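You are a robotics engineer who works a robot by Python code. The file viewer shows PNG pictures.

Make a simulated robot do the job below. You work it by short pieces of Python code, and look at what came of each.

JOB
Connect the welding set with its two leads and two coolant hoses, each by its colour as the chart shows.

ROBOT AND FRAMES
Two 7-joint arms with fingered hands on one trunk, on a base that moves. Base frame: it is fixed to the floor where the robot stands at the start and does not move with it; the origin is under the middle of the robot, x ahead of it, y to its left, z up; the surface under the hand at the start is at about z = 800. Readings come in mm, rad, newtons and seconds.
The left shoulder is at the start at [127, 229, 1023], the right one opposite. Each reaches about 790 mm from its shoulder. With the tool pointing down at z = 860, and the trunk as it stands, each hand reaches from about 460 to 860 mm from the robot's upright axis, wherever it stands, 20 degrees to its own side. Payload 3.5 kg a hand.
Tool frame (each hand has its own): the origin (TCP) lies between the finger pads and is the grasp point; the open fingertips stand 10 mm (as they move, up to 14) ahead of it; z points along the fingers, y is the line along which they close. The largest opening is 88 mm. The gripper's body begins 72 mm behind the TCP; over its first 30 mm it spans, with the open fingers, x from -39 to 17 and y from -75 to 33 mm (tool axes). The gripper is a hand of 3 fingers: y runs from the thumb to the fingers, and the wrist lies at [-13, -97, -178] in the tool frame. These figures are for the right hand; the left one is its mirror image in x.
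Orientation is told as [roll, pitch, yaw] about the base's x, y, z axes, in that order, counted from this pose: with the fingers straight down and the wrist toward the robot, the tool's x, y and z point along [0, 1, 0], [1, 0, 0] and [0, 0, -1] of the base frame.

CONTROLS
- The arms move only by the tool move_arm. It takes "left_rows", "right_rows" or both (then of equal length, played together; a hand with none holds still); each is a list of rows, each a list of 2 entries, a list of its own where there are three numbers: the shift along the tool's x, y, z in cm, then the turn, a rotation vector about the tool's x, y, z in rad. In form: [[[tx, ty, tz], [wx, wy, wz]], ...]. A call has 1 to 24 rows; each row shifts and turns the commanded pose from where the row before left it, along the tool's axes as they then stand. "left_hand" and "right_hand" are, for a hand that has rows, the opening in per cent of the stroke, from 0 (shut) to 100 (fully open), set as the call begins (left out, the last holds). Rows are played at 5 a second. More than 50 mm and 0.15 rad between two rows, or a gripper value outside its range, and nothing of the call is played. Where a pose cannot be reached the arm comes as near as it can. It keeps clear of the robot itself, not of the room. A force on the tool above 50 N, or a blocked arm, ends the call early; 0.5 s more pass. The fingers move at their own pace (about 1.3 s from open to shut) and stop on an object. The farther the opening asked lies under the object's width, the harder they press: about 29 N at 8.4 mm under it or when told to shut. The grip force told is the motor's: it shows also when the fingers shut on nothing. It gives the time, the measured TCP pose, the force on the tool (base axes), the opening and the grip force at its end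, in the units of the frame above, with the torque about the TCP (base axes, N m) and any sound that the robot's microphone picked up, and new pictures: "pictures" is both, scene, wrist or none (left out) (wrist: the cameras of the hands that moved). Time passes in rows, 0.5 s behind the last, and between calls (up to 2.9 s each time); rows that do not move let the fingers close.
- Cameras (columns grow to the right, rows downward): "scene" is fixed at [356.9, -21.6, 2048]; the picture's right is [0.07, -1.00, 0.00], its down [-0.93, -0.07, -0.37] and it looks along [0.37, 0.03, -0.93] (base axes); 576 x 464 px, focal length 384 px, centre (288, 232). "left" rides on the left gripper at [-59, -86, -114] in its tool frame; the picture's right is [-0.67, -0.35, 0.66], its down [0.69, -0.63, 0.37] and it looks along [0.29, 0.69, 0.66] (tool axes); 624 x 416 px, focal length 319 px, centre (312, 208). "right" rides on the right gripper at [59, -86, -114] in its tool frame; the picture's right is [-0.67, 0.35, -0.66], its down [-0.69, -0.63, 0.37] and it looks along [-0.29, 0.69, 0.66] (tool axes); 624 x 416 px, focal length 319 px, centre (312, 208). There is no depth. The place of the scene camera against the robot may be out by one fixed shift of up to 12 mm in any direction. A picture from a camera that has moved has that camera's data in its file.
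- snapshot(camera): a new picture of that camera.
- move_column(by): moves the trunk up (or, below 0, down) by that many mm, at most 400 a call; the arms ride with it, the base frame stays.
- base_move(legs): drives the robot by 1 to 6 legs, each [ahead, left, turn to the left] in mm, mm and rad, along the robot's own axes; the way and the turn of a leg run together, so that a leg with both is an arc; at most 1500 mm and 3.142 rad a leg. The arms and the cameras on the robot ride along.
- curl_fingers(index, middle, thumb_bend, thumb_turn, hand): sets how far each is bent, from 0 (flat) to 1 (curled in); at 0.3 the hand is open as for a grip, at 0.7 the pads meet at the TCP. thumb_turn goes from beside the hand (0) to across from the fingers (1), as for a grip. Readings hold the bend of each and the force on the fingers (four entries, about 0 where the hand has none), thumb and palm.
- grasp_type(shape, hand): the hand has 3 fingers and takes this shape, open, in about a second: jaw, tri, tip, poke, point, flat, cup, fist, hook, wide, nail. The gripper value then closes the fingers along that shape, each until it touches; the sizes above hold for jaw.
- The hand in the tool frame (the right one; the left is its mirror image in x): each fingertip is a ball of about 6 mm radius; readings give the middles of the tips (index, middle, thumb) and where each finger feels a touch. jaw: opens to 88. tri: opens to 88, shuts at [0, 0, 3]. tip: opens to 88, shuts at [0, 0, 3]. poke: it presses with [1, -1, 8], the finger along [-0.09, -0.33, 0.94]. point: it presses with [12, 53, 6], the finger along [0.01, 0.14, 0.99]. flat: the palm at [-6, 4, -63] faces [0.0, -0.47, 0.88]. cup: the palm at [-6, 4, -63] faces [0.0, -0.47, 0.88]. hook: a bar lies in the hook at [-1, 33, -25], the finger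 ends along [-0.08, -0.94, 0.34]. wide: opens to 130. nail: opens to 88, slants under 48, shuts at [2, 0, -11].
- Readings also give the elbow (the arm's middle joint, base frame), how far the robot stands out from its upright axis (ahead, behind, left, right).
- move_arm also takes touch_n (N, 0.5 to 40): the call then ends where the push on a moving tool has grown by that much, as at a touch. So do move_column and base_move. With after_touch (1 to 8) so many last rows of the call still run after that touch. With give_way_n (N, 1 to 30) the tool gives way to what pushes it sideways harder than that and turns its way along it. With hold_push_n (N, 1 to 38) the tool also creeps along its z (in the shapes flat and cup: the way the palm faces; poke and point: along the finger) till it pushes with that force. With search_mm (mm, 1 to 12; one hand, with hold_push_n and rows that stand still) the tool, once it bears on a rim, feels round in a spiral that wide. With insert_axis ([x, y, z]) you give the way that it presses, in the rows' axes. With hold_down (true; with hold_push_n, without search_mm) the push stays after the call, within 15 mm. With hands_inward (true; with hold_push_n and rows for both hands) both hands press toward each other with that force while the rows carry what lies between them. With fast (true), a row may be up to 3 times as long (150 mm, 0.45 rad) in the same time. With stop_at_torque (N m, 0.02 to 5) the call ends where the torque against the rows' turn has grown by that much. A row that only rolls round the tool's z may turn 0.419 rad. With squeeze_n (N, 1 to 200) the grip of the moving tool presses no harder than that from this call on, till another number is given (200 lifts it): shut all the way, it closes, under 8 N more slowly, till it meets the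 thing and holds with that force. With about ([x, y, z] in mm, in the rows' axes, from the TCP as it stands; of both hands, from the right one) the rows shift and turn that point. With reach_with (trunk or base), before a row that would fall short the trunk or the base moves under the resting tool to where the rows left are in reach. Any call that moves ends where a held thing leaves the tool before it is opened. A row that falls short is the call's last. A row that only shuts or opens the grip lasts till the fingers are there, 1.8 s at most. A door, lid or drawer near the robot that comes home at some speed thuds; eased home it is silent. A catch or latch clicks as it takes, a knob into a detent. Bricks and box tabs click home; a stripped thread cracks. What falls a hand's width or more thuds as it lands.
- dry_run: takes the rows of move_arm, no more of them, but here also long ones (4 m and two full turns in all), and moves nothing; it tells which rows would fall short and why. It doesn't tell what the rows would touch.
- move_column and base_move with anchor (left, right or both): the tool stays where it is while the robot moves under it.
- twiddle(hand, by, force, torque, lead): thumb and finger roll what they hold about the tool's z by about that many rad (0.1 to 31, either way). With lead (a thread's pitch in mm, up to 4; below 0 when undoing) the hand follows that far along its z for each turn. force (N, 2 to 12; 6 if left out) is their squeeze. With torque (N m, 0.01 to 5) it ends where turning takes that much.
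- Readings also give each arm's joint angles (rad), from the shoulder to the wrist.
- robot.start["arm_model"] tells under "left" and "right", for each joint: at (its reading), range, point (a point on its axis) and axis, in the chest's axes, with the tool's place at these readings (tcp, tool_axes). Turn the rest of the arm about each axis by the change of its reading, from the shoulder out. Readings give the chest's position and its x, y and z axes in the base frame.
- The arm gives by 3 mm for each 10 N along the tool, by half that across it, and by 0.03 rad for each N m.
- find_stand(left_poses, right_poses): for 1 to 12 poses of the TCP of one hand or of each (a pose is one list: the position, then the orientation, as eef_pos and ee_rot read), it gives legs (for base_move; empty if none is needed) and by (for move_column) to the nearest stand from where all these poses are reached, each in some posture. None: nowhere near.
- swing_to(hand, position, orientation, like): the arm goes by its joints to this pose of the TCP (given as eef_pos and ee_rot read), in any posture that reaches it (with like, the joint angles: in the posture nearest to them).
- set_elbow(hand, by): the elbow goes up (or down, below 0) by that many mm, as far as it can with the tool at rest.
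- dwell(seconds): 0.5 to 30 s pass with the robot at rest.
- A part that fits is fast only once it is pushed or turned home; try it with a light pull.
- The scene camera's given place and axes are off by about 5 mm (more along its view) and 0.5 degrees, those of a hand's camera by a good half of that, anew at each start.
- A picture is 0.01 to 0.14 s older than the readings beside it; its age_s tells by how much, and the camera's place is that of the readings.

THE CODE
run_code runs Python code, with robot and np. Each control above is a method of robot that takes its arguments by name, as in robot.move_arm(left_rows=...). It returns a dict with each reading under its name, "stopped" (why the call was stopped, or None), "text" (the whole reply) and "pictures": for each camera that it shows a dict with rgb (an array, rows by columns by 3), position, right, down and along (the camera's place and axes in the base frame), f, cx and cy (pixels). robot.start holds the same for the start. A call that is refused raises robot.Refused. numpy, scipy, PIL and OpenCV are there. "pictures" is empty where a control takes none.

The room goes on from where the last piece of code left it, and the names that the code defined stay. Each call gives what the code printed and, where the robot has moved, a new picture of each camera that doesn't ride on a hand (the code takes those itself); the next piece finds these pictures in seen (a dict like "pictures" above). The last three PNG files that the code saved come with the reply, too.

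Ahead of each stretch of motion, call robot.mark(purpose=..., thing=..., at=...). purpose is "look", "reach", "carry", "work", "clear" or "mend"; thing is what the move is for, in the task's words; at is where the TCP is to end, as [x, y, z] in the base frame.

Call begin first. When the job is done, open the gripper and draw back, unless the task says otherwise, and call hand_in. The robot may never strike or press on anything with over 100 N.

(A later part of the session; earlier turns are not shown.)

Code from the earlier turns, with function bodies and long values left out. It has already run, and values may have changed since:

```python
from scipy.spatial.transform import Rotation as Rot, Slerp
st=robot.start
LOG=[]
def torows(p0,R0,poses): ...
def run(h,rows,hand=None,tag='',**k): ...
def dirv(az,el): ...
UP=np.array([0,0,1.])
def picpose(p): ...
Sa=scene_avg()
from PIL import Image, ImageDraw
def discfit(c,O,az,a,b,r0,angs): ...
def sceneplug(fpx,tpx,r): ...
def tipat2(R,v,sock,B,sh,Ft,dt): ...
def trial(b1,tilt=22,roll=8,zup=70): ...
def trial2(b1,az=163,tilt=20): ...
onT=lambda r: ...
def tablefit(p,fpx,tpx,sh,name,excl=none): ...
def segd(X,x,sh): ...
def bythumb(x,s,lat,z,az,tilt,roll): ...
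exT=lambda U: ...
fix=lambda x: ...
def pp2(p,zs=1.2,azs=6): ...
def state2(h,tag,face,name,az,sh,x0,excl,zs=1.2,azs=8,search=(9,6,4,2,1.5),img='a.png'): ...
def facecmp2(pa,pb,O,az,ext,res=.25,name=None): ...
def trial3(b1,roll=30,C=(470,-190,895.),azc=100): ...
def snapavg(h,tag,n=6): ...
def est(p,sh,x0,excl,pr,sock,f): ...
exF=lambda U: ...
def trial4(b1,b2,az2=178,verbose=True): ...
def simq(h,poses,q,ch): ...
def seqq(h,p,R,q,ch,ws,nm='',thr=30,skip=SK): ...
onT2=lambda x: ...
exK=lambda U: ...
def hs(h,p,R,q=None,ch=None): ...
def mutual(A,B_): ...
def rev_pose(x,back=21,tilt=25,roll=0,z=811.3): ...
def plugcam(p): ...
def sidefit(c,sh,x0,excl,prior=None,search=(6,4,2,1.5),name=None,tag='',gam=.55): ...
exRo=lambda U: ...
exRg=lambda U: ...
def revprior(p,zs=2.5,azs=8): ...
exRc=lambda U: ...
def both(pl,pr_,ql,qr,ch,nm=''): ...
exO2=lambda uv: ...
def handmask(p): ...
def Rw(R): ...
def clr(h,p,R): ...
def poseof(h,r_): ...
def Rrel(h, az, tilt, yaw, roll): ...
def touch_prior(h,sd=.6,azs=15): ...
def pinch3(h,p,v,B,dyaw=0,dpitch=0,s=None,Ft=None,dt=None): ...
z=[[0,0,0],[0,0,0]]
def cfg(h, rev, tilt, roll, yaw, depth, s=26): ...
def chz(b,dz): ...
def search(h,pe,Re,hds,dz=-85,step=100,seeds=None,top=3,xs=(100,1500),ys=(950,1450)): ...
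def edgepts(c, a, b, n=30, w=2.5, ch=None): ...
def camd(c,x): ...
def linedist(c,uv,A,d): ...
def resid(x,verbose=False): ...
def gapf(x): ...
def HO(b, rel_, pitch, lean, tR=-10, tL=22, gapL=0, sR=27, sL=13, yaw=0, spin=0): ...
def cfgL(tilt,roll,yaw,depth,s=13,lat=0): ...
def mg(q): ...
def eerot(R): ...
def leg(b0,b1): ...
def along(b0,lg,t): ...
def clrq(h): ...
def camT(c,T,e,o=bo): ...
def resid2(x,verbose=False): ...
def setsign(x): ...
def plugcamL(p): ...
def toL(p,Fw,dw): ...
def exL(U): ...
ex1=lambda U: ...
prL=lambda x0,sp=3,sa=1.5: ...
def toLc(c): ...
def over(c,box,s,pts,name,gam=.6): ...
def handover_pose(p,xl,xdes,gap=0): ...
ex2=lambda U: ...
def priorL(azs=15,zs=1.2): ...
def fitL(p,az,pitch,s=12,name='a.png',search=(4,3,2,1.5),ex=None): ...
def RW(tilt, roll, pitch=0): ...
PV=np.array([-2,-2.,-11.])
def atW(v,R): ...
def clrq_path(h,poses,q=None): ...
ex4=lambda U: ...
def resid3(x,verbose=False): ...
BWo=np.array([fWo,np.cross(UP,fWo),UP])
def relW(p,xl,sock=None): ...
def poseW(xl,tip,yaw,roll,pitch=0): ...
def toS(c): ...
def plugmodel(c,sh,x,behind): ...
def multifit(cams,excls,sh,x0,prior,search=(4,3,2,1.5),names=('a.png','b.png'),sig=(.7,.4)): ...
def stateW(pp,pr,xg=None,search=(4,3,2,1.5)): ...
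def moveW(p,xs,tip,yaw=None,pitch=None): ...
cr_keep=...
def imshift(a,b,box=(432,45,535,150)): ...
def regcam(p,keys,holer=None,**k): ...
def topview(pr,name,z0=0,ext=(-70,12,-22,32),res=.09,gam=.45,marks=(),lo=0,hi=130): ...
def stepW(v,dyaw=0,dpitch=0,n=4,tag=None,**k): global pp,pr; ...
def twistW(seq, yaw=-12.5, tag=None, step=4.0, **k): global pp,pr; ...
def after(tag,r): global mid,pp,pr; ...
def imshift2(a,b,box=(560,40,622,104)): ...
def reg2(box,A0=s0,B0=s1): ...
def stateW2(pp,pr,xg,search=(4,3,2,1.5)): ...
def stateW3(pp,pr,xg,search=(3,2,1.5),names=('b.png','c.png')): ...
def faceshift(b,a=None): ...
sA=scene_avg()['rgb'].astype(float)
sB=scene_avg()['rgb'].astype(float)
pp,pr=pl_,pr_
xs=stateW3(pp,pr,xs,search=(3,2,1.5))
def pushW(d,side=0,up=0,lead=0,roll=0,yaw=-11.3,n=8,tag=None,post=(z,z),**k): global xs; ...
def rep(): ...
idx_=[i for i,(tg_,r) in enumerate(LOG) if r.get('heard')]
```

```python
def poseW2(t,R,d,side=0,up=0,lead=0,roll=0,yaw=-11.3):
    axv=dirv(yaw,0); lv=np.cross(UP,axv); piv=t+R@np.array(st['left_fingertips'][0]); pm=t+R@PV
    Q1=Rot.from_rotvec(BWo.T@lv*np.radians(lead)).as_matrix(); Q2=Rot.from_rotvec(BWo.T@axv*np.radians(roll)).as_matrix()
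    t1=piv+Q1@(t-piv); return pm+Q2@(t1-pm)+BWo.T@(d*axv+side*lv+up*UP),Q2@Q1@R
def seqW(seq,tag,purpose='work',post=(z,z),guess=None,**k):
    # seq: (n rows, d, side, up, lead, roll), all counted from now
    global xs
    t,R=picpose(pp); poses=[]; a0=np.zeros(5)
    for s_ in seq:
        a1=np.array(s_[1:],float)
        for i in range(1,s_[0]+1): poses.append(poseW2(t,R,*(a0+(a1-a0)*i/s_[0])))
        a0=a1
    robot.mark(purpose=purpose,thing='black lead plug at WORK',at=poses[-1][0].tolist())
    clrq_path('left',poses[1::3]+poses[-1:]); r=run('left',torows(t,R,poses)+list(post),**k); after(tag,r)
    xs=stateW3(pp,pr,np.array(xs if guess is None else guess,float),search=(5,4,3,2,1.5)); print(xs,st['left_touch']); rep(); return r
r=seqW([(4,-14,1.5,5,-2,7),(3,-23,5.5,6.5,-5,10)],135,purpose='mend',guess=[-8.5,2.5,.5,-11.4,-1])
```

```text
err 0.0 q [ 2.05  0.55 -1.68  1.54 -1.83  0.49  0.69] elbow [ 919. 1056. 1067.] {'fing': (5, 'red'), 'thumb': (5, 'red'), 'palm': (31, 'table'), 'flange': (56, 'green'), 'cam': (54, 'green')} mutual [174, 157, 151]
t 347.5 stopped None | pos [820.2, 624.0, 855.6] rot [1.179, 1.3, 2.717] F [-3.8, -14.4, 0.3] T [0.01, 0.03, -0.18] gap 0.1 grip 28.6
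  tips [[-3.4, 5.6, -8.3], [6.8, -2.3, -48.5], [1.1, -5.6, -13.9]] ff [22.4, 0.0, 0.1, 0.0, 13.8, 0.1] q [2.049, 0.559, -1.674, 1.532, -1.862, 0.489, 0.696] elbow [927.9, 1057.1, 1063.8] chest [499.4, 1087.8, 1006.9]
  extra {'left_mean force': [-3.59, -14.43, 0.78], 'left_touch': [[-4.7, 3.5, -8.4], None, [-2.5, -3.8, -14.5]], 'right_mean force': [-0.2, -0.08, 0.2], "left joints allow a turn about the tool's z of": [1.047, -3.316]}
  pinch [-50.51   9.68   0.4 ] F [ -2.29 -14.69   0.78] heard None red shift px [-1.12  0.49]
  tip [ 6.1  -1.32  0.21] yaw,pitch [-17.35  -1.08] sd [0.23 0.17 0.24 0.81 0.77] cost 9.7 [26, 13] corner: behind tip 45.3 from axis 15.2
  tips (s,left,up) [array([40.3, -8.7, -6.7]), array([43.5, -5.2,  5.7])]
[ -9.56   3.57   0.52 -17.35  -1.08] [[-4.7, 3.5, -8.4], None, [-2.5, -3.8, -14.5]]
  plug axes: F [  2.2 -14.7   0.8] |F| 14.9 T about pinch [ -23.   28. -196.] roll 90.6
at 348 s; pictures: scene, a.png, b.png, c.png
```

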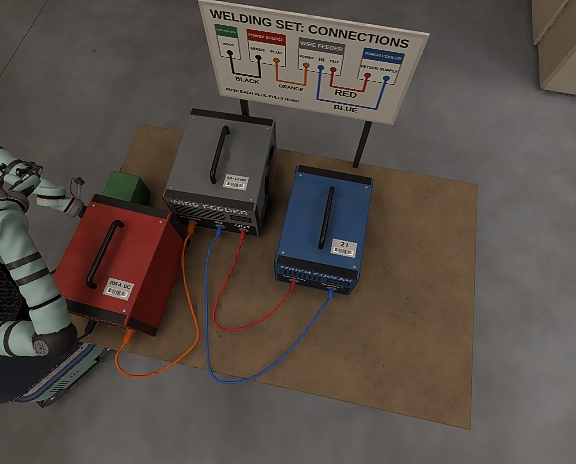

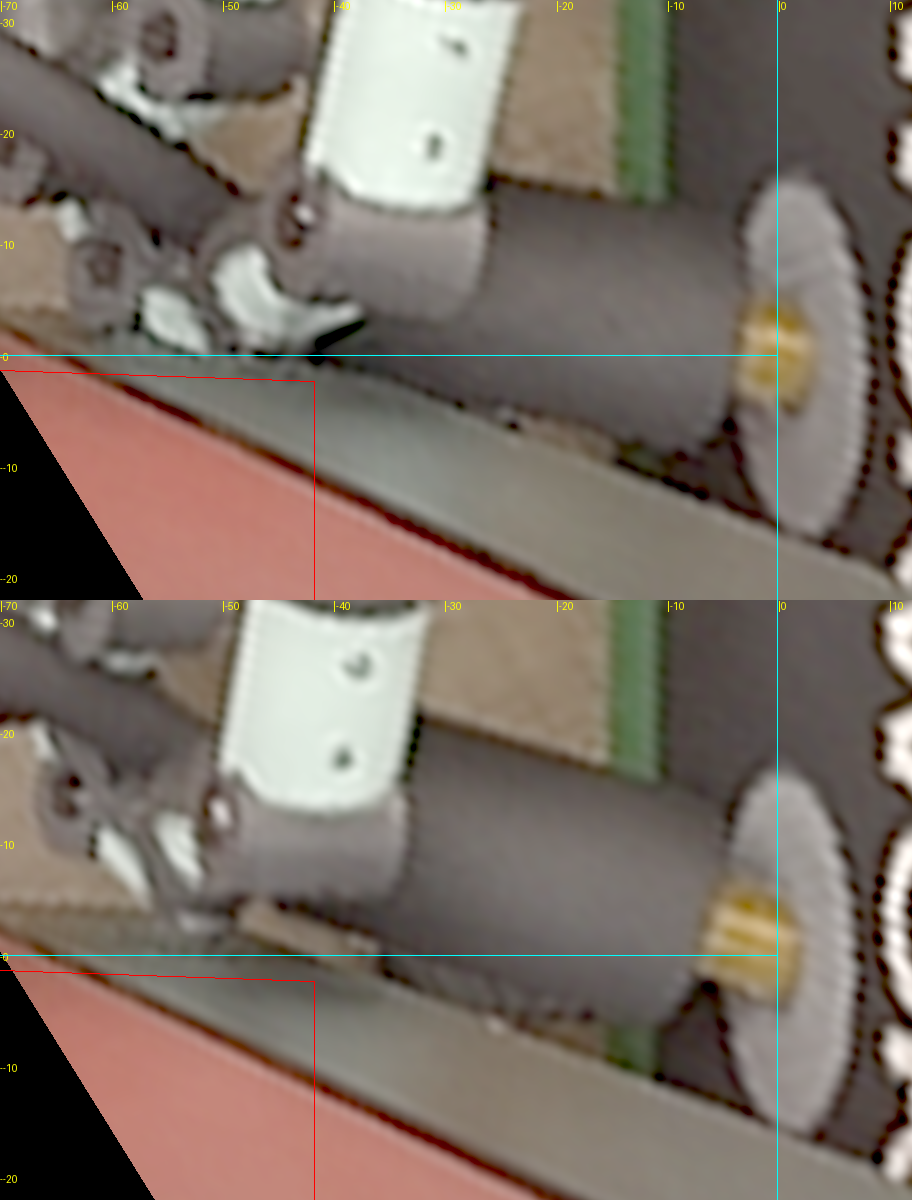

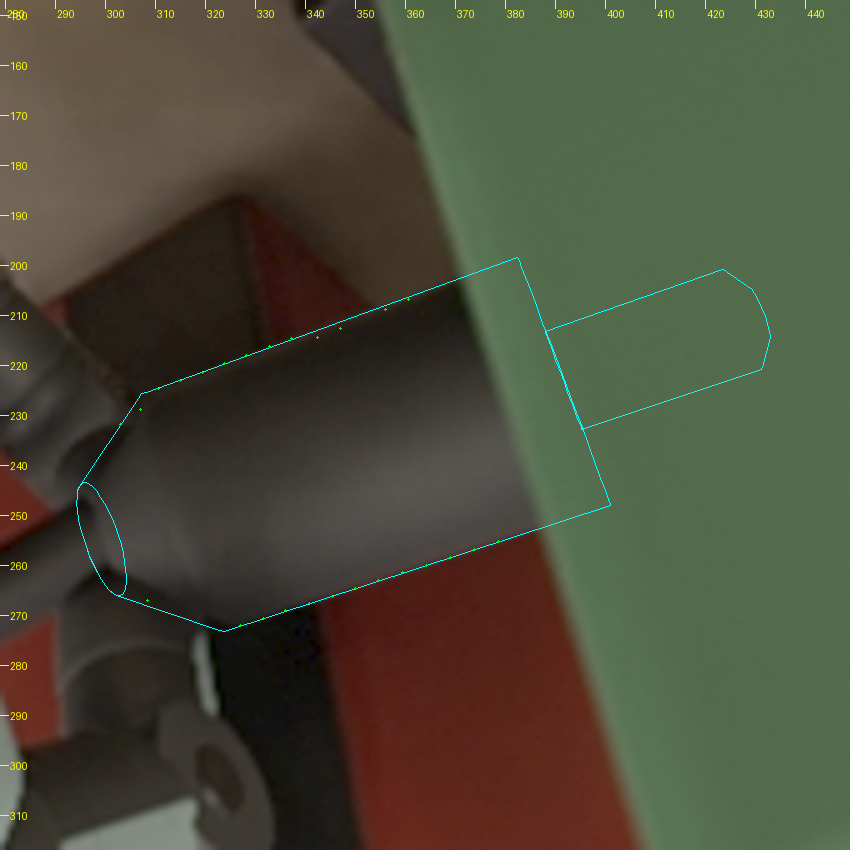

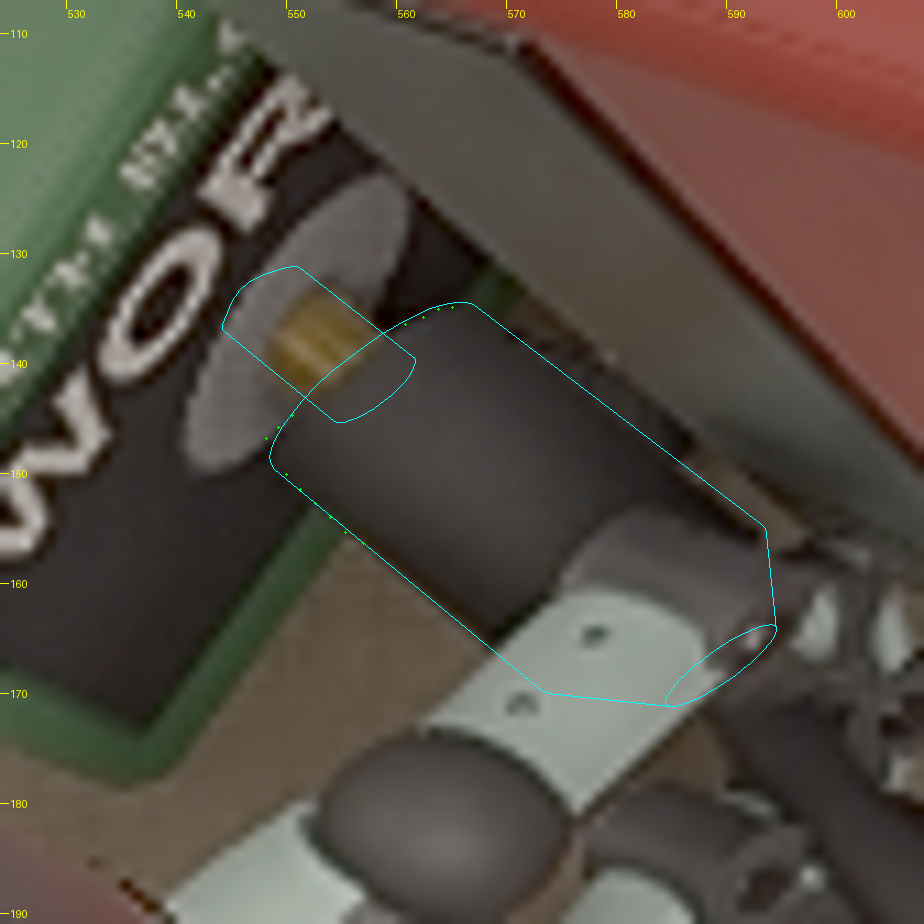

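```python
r=seqW([(2,0.5,-3.7,0,0,1)],136,purpose='mend',post=(z,),guess=[-10,2.8,.5,-11.5,-1],hand=14)
```

```text
err 0.0 q [ 2.05  0.53 -1.68  1.49 -1.8   0.5   0.62] elbow [ 925. 1046. 1061.] {'fing': (3, 'red'), 'thumb': (0, 'red'), 'palm': (36, 'table'), 'flange': (51, 'green'), 'cam': (46, 'green')} mutual [151, 151]
t 349.5 stopped None | pos [821.1, 628.8, 855.3] rot [1.114, 1.297, 2.656] F [-0.2, 3.0, -0.9] T [0.0, 0.04, -0.12] gap 19.4 grip 0.1
  tips [[-1.8, 16.7, -10.3], [7.2, -4.1, -39.1], [-1.7, -15.2, -12.1]] ff [2.0, 0.0, 0.1, 0.0, 0.0, 0.0] q [2.056, 0.553, -1.679, 1.52, -1.826, 0.506, 0.658] elbow [931.6, 1054.0, 1063.1] chest [499.5, 1089.7, 1005.7]
  extra {'left_touch': [[-2.9, 13.4, -10.1], None, None], "left joints allow a turn about the tool's z of": [1.222, -3.316]}
  pinch None F [-0.47  2.97 -0.9 ] heard None red shift px [ 0.21 -0.12]
  tip [ 4.06 -0.17 -4.5 ] yaw,pitch [-19.52 -13.51] sd [0.28 0.33 0.47 1.12 1.23] cost 19.0 [15, 9] corner: behind tip 42.4 from axis 17.3
  tips (s,left,up) [array([ 38.2,  -6.9, -24.7]), array([37.9, -5.9,  7.3])]
[-10.97   5.16  -0.67 -19.52 -13.51] [[-2.9, 13.4, -10.1], None, None]
  plug axes: F [-1.4  2.6 -0.9] |F| 3.1 T about pinch [  -6.   39. -128.] roll 91.0
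at 350 s; pictures: scene, a.png, b.png, c.png
```

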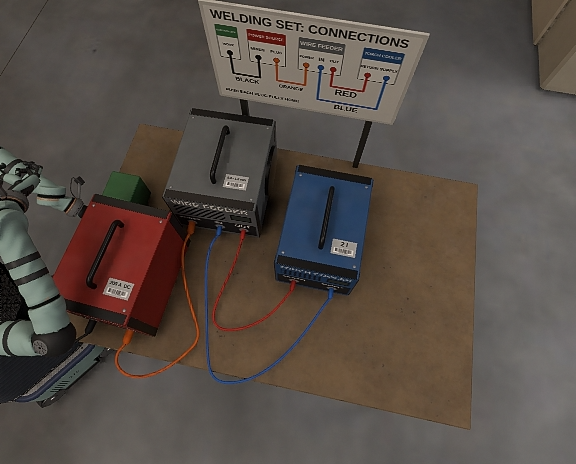

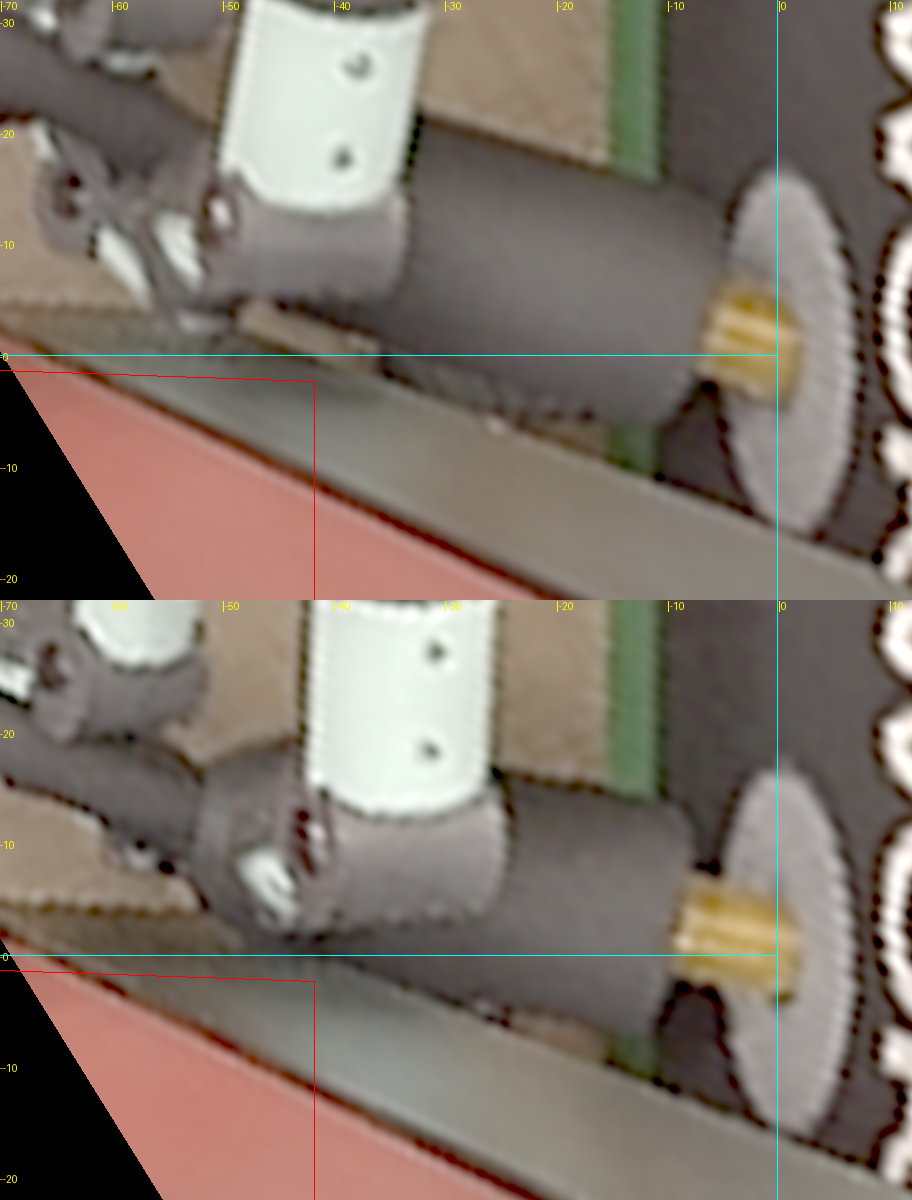

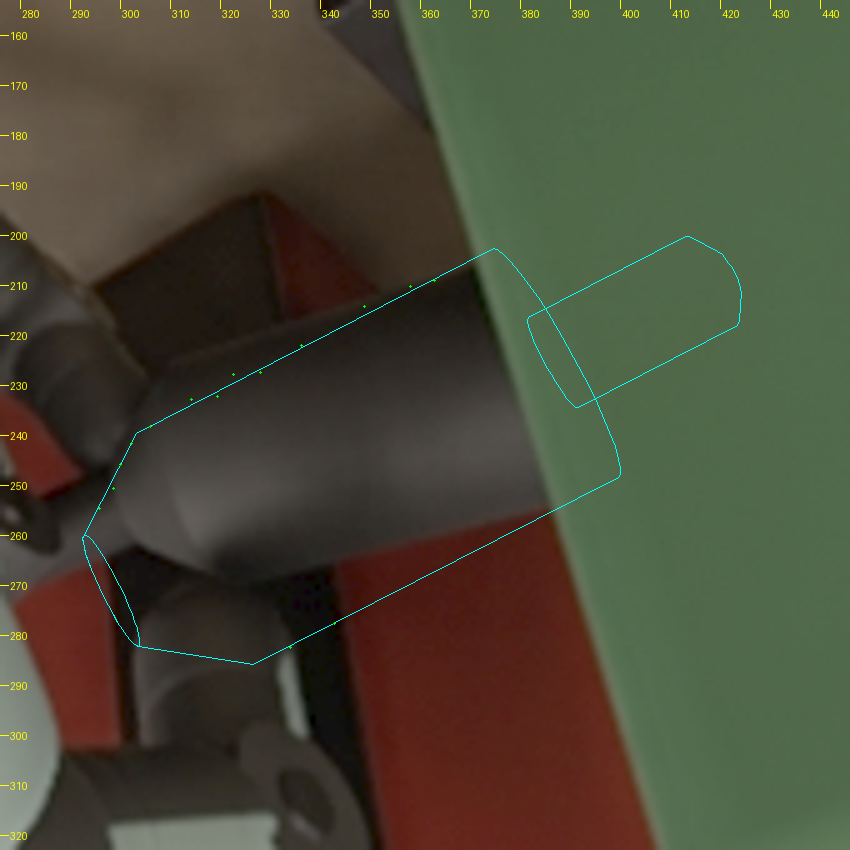

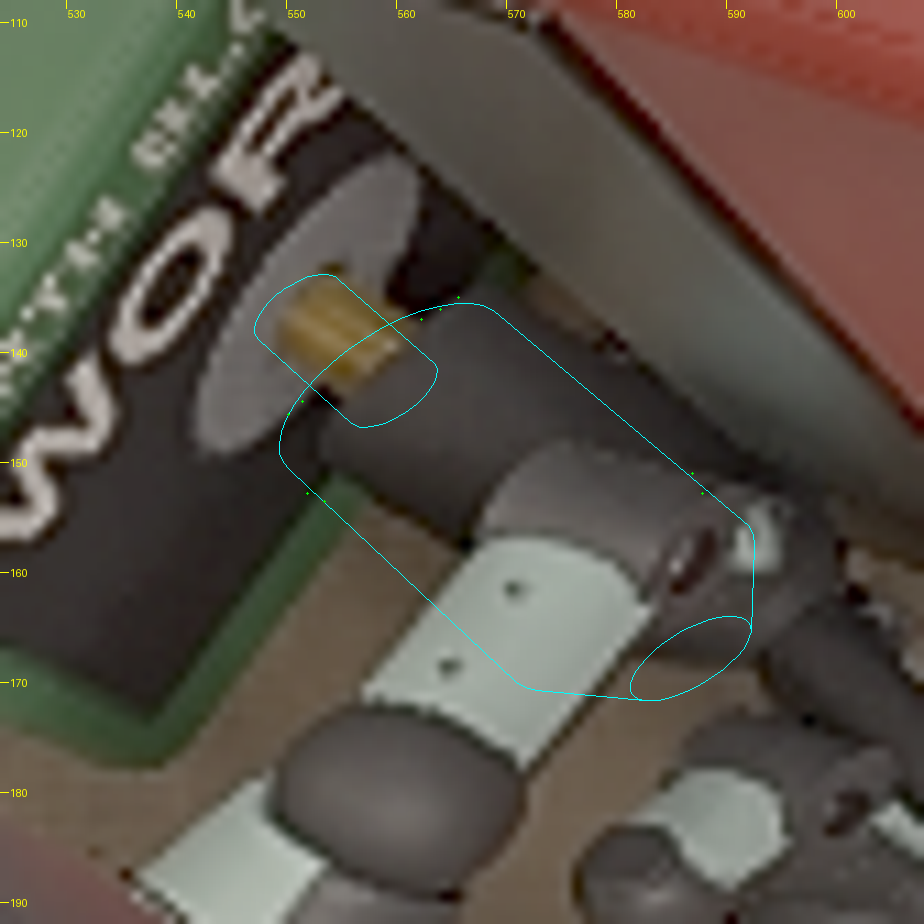

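```python
xs=stateW3(pp,pr,[-12.5,3,-1.2,-11.5,5],search=(5,4,3,2,1.5),names=('a.png','b.png')); print(xs); print(st['left_bend'],st['left_finger_gap'])
```

```text
tip [ 5.22 -0.51  0.7 ] yaw,pitch [-11.84   6.36] sd [0.14 0.19 0.21 0.59 0.53] cost 5.4 [32, 11] corner: behind tip 45.5 from axis 11.4
  tips (s,left,up) [array([45.5,  1.1, -9.6]), array([34.3,  1.1, 20.3])]
[-10.74   2.83  -1.12 -11.84   6.36]
[0.71, 0.93, 0.5, 1.0] 19.4
at 350 s; pictures: a.png, b.png
```

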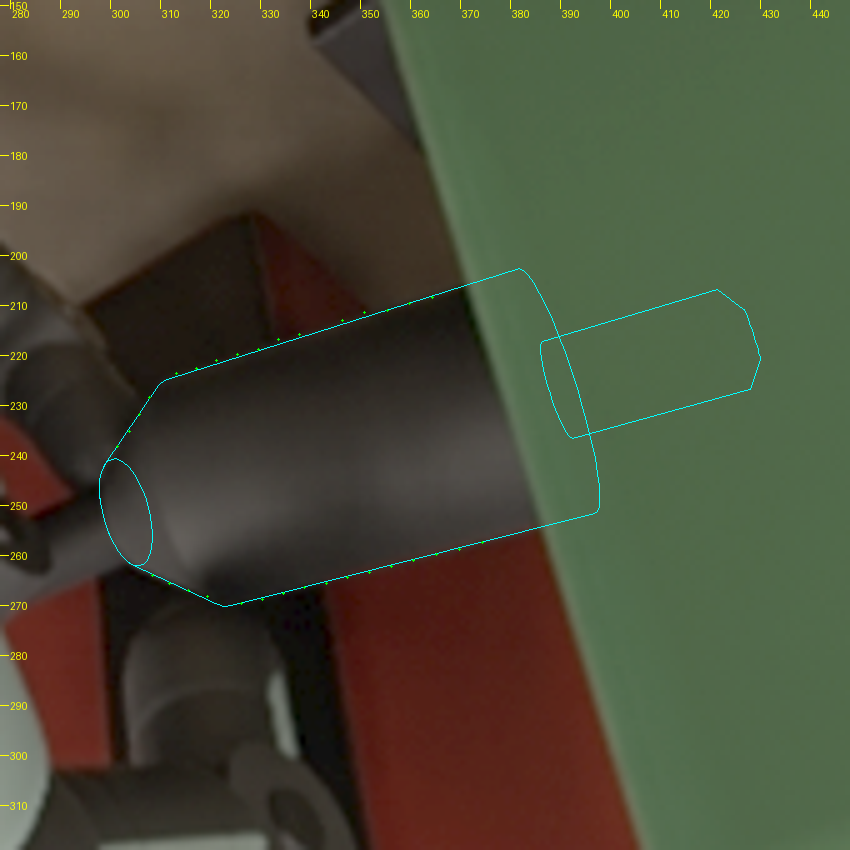

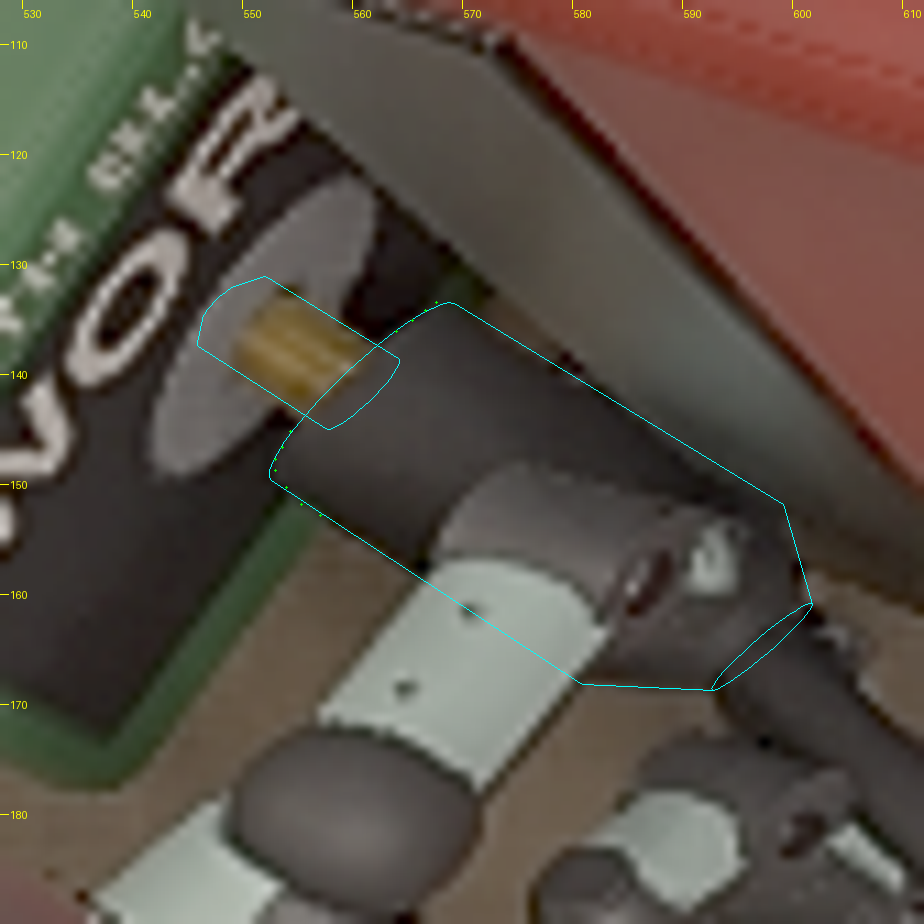

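```python
sC=np.mean([robot.snapshot(camera='scene')['pictures']['scene']['rgb'] for _ in range(40)],0)
boxes={'red rear':(88,190,172,228),'red handle':(84,218,128,292),'red label':(100,275,138,302),'green':(104,168,152,196),'grey':(205,122,252,192),'blue':(315,182,360,260)}
for nm,A in [('Sa',Sa['rgb'].astype(float)),('sA',sA.astype(float)),('sB',sB.astype(float))]:
    print(nm,{k:reg2(b,A,sC).tolist() for k,b in boxes.items()})
Image.fromarray(np.hstack([Sa['rgb'][150:350,50:230],sC[150:350,50:230].round().astype(np.uint8)])).resize((1440,800),Image.LANCZOS).save('a.png')
```

```text
Sa {'red rear': [-68.0, 1.0], 'red handle': [-39.0, 25.0], 'red label': [48.0, 40.0], 'green': [51.0, 188.0], 'grey': [-1.0, 27.0], 'blue': [11.0, 20.0]}
sA {'red rear': [-54.0, -31.0], 'red handle': [-12.0, 0.0], 'red label': [-7.0, -9.0], 'green': [-30.0, -4.0], 'grey': [2.0, 19.0], 'blue': [0.0, 6.0]}
sB {'red rear': [-14.0, 2.0], 'red handle': [16.0, 9.0], 'red label': [24.0, -0.0], 'green': [-20.0, -55.0], 'grey': [4.0, 7.0], 'blue': [-6.0, 10.0]}
at 350 s; pictures: a.png
```

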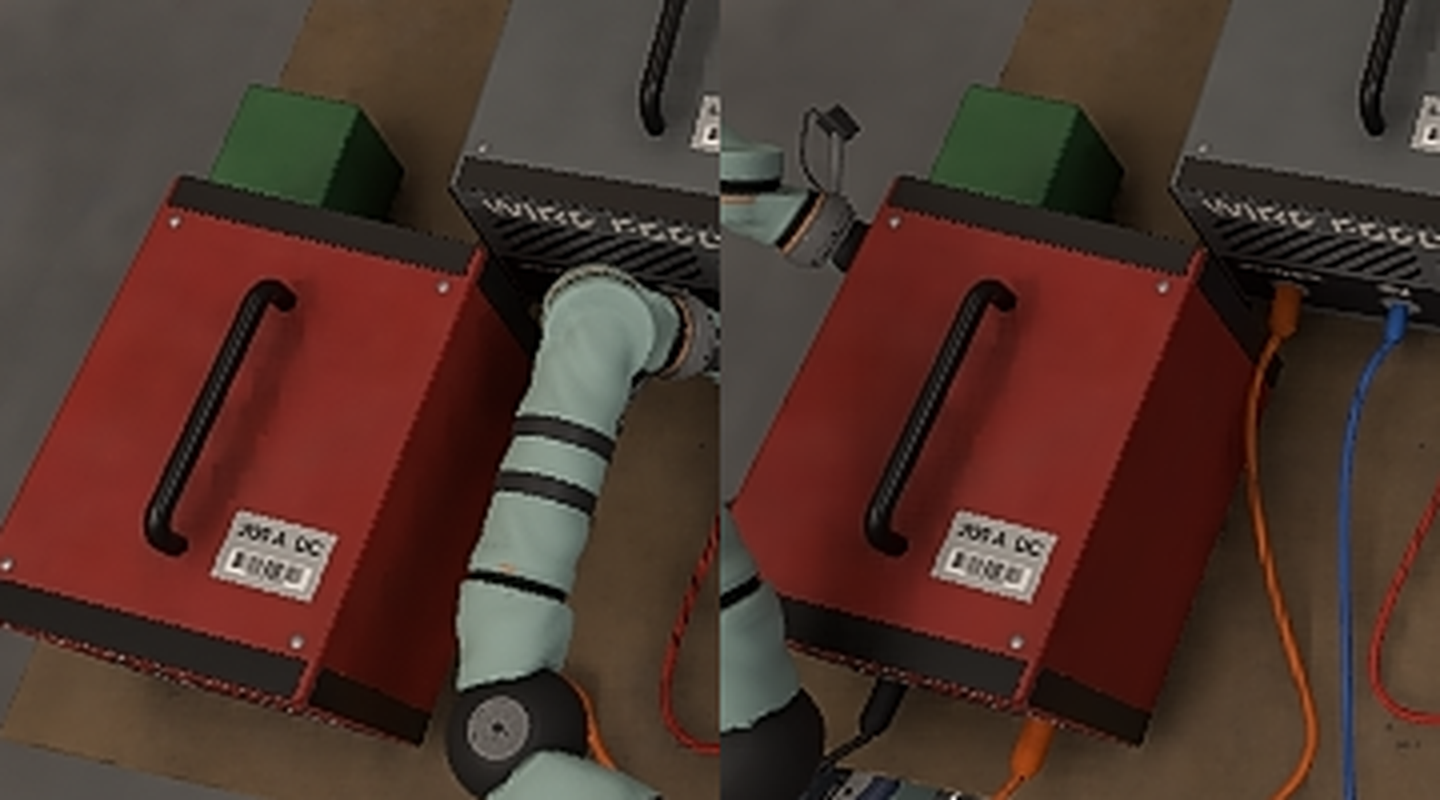

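```python
r=seqW([(2,-.5,-1.1,.3,-8,0),(2,-.5,-1.1,.3,-8,0),(6,13,-1.1,.3,-4,0)],137,guess=[-8.8,2.5,0,-11.4,0],hand=0,squeeze_n=200)
```

```text
err 0.0 q [ 2.09  0.54 -1.75  1.49 -1.83  0.45  0.68] elbow [ 922. 1048. 1072.] {'fing': (7, 'red'), 'thumb': (5, 'red'), 'palm': (33, 'table'), 'flange': (49, 'green'), 'cam': (52, 'green')} mutual [155, 154, 153, 153]
t 352.8 stopped None | pos [822.5, 625.6, 856.5] rot [1.027, 1.357, 2.573] F [-24.9, 10.2, -0.2] T [-0.01, 0.16, 0.23] gap 15.8 grip 28.8
  tips [[-1.8, 16.1, -10.7], [7.8, -2.2, -48.2], [-1.4, -7.5, -12.9]] ff [29.2, 0.0, 0.0, 0.0, 20.1, 0.1] q [2.084, 0.538, -1.728, 1.511, -1.892, 0.485, 0.717] elbow [922.2, 1048.0, 1071.9] chest [495.0, 1091.3, 1007.2]
  extra {'left_mean force': [-23.42, 11.09, -0.13], 'left_touch': [[-3.1, 12.5, -9.7], None, [-4.8, -3.8, -7.8]], 'right_mean force': [0.09, -0.12, 0.18], "left joints allow a turn about the tool's z of": [1.047, -3.491]}
  pinch [-48.33  10.09  -3.01] F [-24.31   8.96  -0.13] heard None red shift px [-2.28 -0.91]
  tip [ 7.41 -1.58  0.71] yaw,pitch [-13.96   4.43] sd [0.21 0.22 0.21 0.88 0.68] cost 7.8 [33, 7] corner: behind tip 47.5 from axis 12.6
  tips (s,left,up) [array([ 44.9,  -1.4, -10.1]), array([39.3, -0.7, 12.9])]
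[ -8.46   2.36  -0.56 -13.96   4.43] [[-3.1, 12.5, -9.7], None, [-4.8, -3.8, -7.8]]
  plug axes: F [-25.8   2.8  -0.1] |F| 25.9 T about pinch [-69.  66. -69.] roll 92.9
at 353 s; pictures: scene, a.png, b.png, c.png
```

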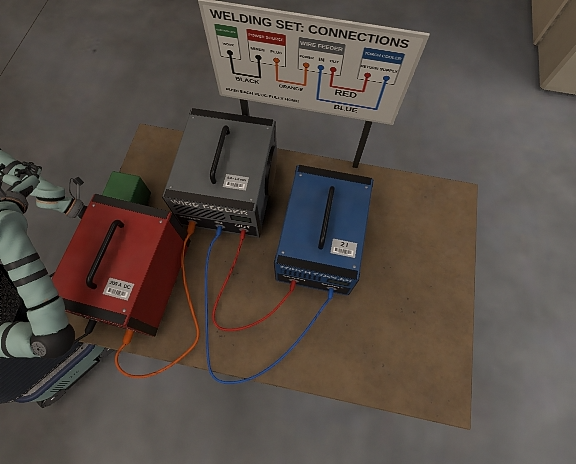

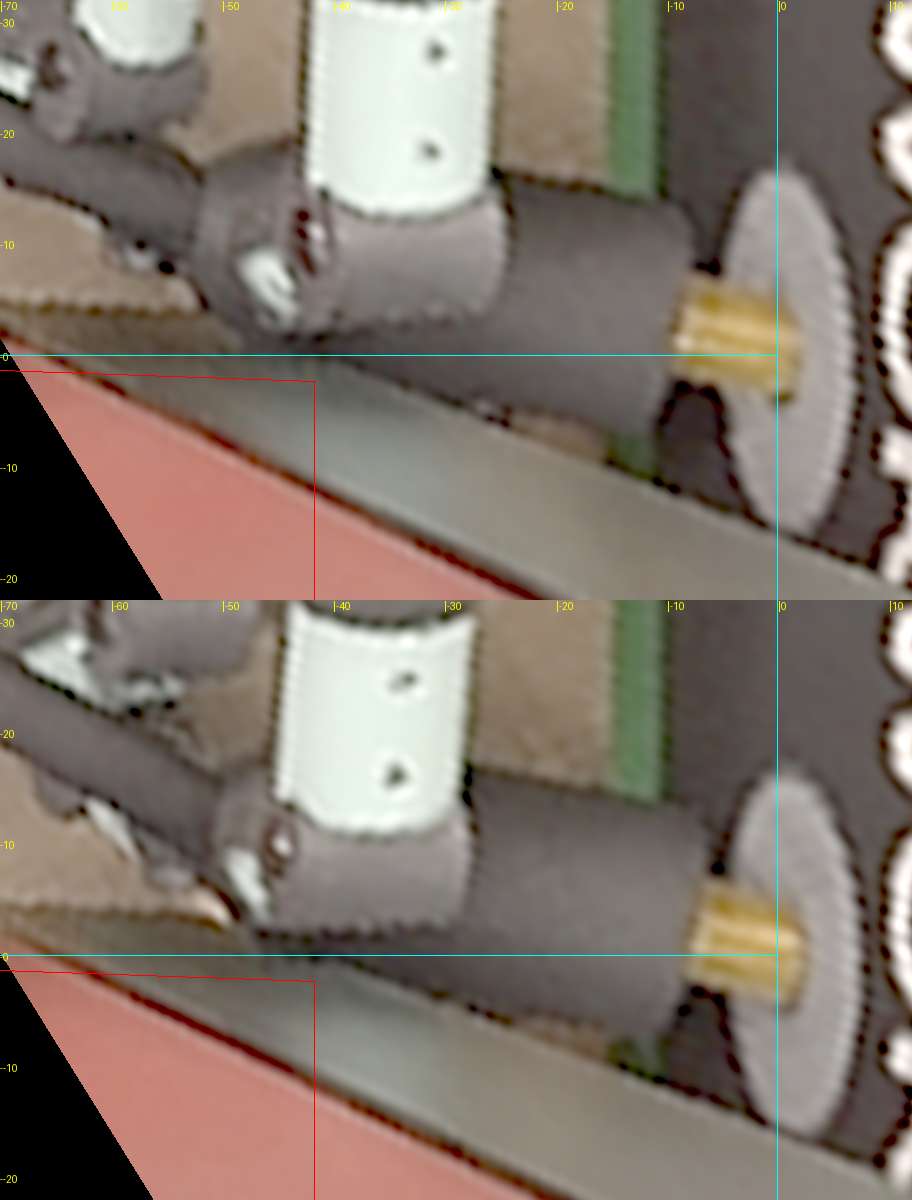

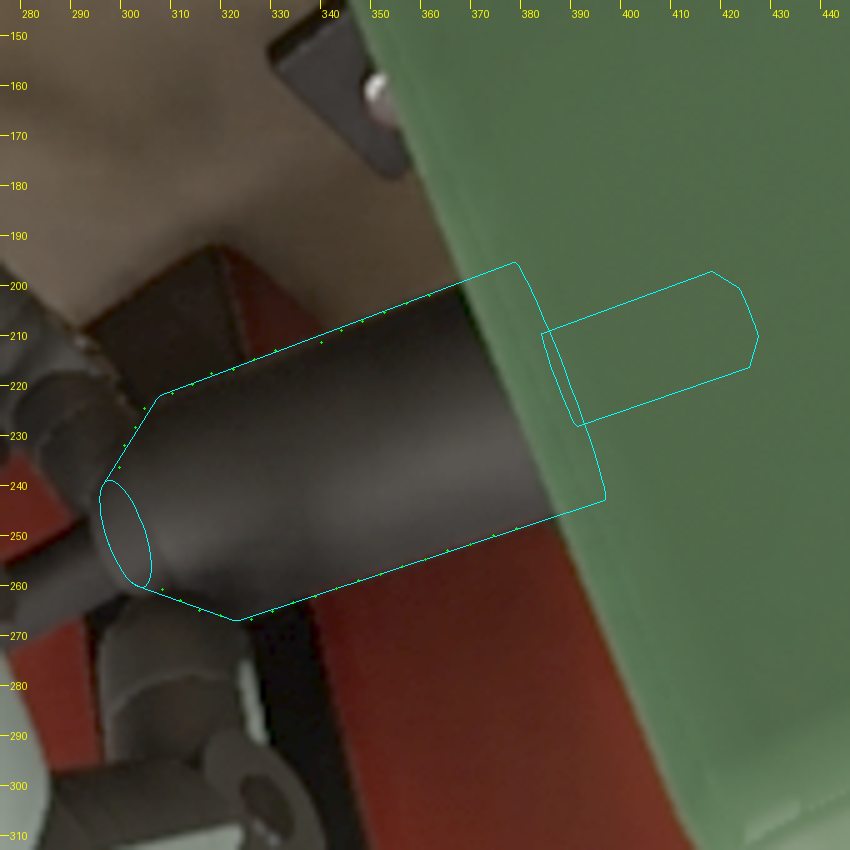

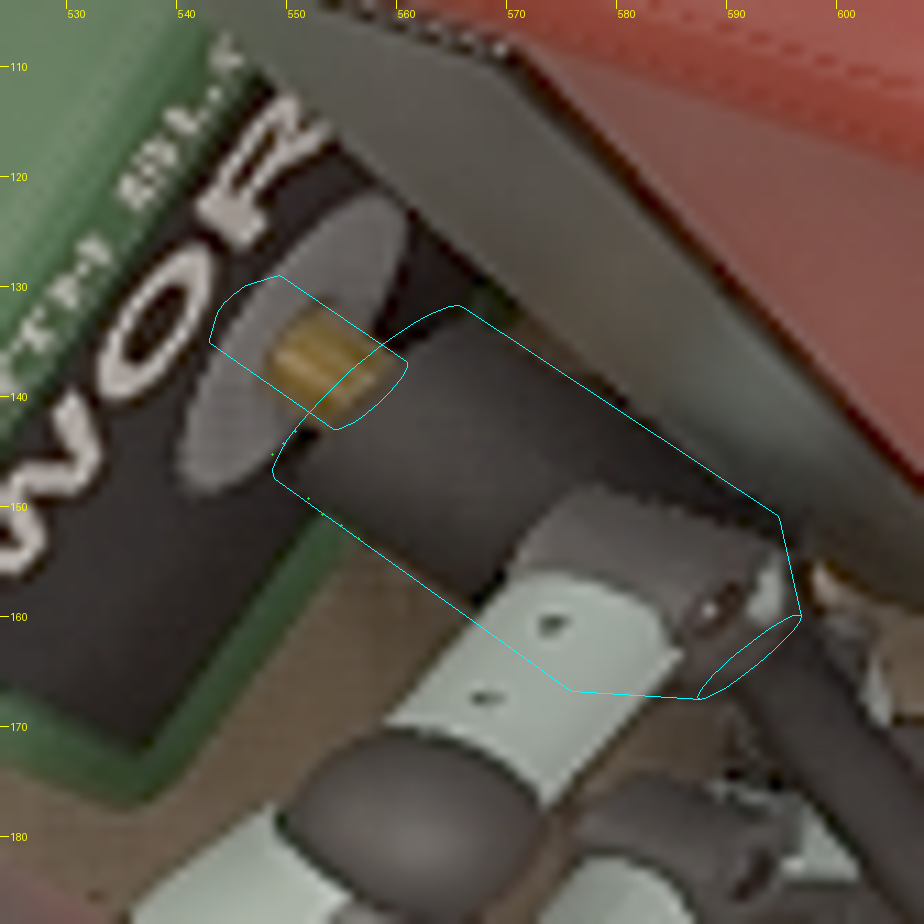

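```python
r=seqW([(3,4,0,3.7,2,-2),(3,8.5,8,3.7,4,-2),(3,9,-1,3.7,4,-2),(3,9.5,9,3.7,4,-2)],138,guess=[-8.5,2.6,0,-13,0],post=(z,z))
```

```text
err 0.0 q [ 2.03  0.58 -1.69  1.49 -1.71  0.45  0.55] elbow [ 929. 1061. 1062.] {'fing': (6, 'red'), 'thumb': (3, 'red'), 'palm': (36, 'green'), 'flange': (48, 'green'), 'cam': (52, 'green')} mutual [153, 156, 155, 156, 158]
t 355.7 stopped None | pos [829.1, 626.7, 859.6] rot [1.246, 1.295, 2.779] F [-40.6, 0.0, -2.6] T [0.03, 0.35, 0.34] gap 13.5 grip 29.1
  tips [[-0.8, 19.1, -9.1], [7.8, -1.9, -50.5], [3.1, -6.6, -13.7]] ff [34.6, 0.0, 0.0, 0.0, 18.8, 0.1] q [2.053, 0.579, -1.705, 1.51, -1.737, 0.426, 0.611] elbow [930.7, 1060.4, 1064.8] chest [491.3, 1088.8, 1006.7]
  extra {'left_mean force': [-40.73, -0.13, -3.26], 'left_touch': [[-2.3, 16.1, -7.2], None, [-0.9, -2.7, -6.9]], 'right_mean force': [-0.31, -0.4, -0.2], "left joints allow a turn about the tool's z of": [1.047, -3.491]}
  pinch [-45.44  10.63  -1.72] F [-40.56  -3.75  -3.26] heard None red shift px [-4.8  -0.27]
  tip [ 7.5  -1.2   1.13] yaw,pitch [-13.03   4.86] sd [0.21 0.27 0.4  0.72 0.94] cost 9.2 [23, 7] corner: behind tip 47.7 from axis 12.2
  tips (s,left,up) [array([ 41.7,  -0.2, -10.1]), array([37.3,  2.8, 15.8])]
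[ -8.42   2.48  -0.26 -13.03   4.86] [[-2.3, 16.1, -7.2], None, [-0.9, -2.7, -6.9]]
  plug axes: F [-38.7 -12.8  -3.3] |F| 40.9 T about pinch [  15.  178. -148.] roll 90.7
at 356 s; pictures: scene, a.png, b.png, c.png
```

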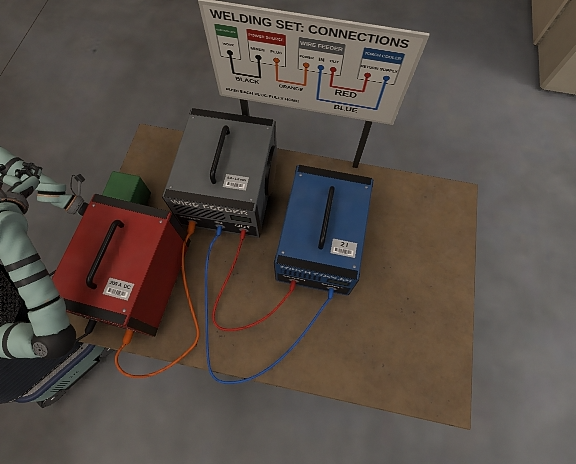

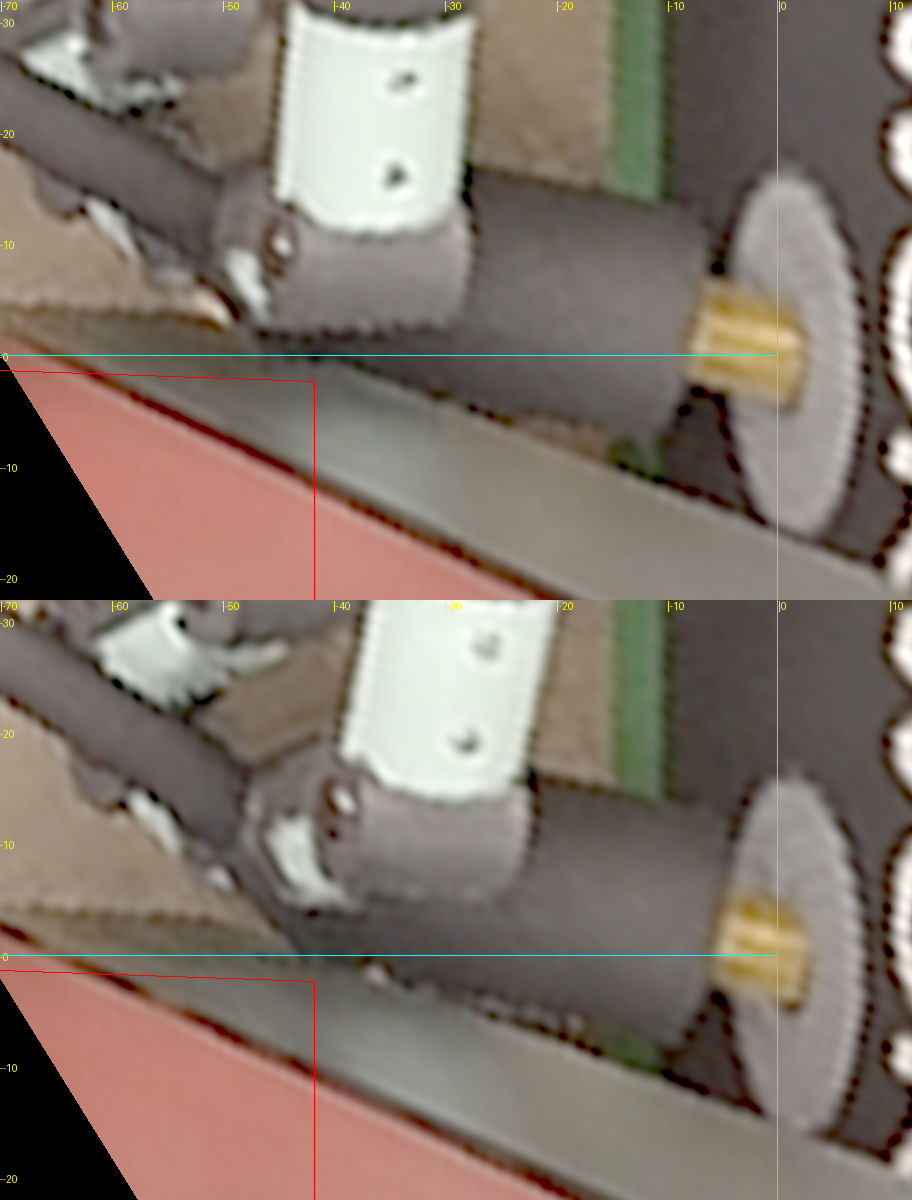

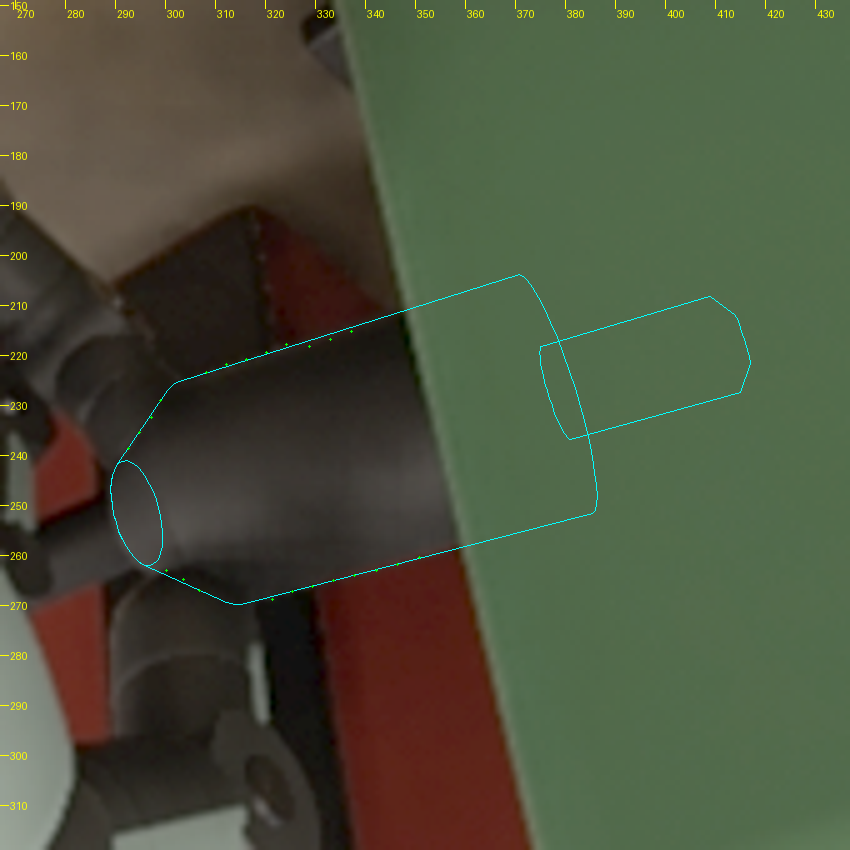

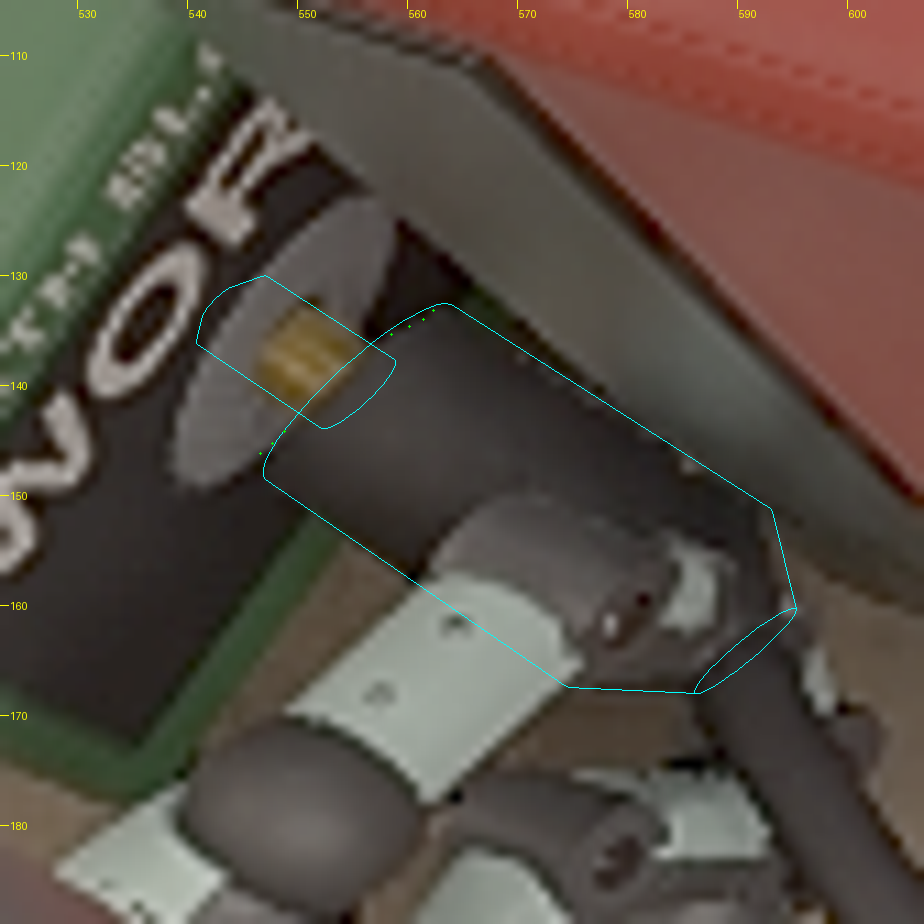

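```python
t,R=picpose(pp); M=np.array([dirv(-11.3,0),np.cross(UP,dirv(-11.3,0)),UP])@BWo; print('lead',np.degrees(np.arcsin(-(M@R[:,1])[0])))
r=seqW([(2,0,-9.5,0,-3,0),(4,-24,-8.5,-6.5,-8,1)],139,purpose='mend',guess=[-8.6,2.55,0,-11.4,1],post=(z,z))
```

```text
lead 15.856843079995231
err 0.0 q [ 2.1   0.51 -1.77  1.57 -2.18  0.48  1.  ] elbow [ 909. 1041. 1077.] {'fing': (0, 'red'), 'thumb': (-2, 'red'), 'palm': (29, 'table'), 'flange': (50, 'green'), 'cam': (48, 'green')} mutual [154, 159, 161]
t 357.5 stopped None | pos [822.1, 627.0, 854.6] rot [1.021, 1.446, 2.568] F [8.1, -0.8, 5.1] T [-0.12, -0.12, -0.07] gap 12.3 grip 29.2
  tips [[-2.1, 12.5, -10.7], [7.8, -1.9, -50.5], [-3.4, -11.3, -12.3]] ff [17.5, 0.1, 0.0, 0.1, 24.1, 0.1] q [2.103, 0.534, -1.751, 1.574, -2.187, 0.508, 0.956] elbow [922.3, 1049.2, 1073.0] chest [500.9, 1090.3, 1005.2]
  extra {'left_mean force': [6.75, -1.85, 5.76], 'left_touch': [[-4.5, 10.0, -8.5], None, [-6.3, -7.6, -5.6]], 'right_mean force': [-0.08, 0.2, -0.25], "left joints allow a turn about the tool's z of": [0.873, -3.491]}
  pinch [-46.94   9.11  -2.54] F [ 6.89 -1.24  5.76] heard None red shift px [1.01 0.29]
  tip [ 7.93 -1.43  0.8 ] yaw,pitch [-12.88   4.98] sd [0.21 0.19 0.19 0.77 0.66] cost 13.9 [37, 13] corner: behind tip 48.2 from axis 12.0
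  tips (s,left,up) [array([44.1, -0.8, -9.1]), array([38.5,  0.3, 14.1])]
[ -7.99   2.21  -0.63 -12.88   4.98] [[-4.5, 10.0, -8.5], None, [-6.3, -7.6, -5.6]]
  plug axes: F [7.  0.3 5.8] |F| 9.1 T about pinch [-145. -154.   13.] roll 91.9
at 358 s; pictures: scene, a.png, b.png, c.png
```

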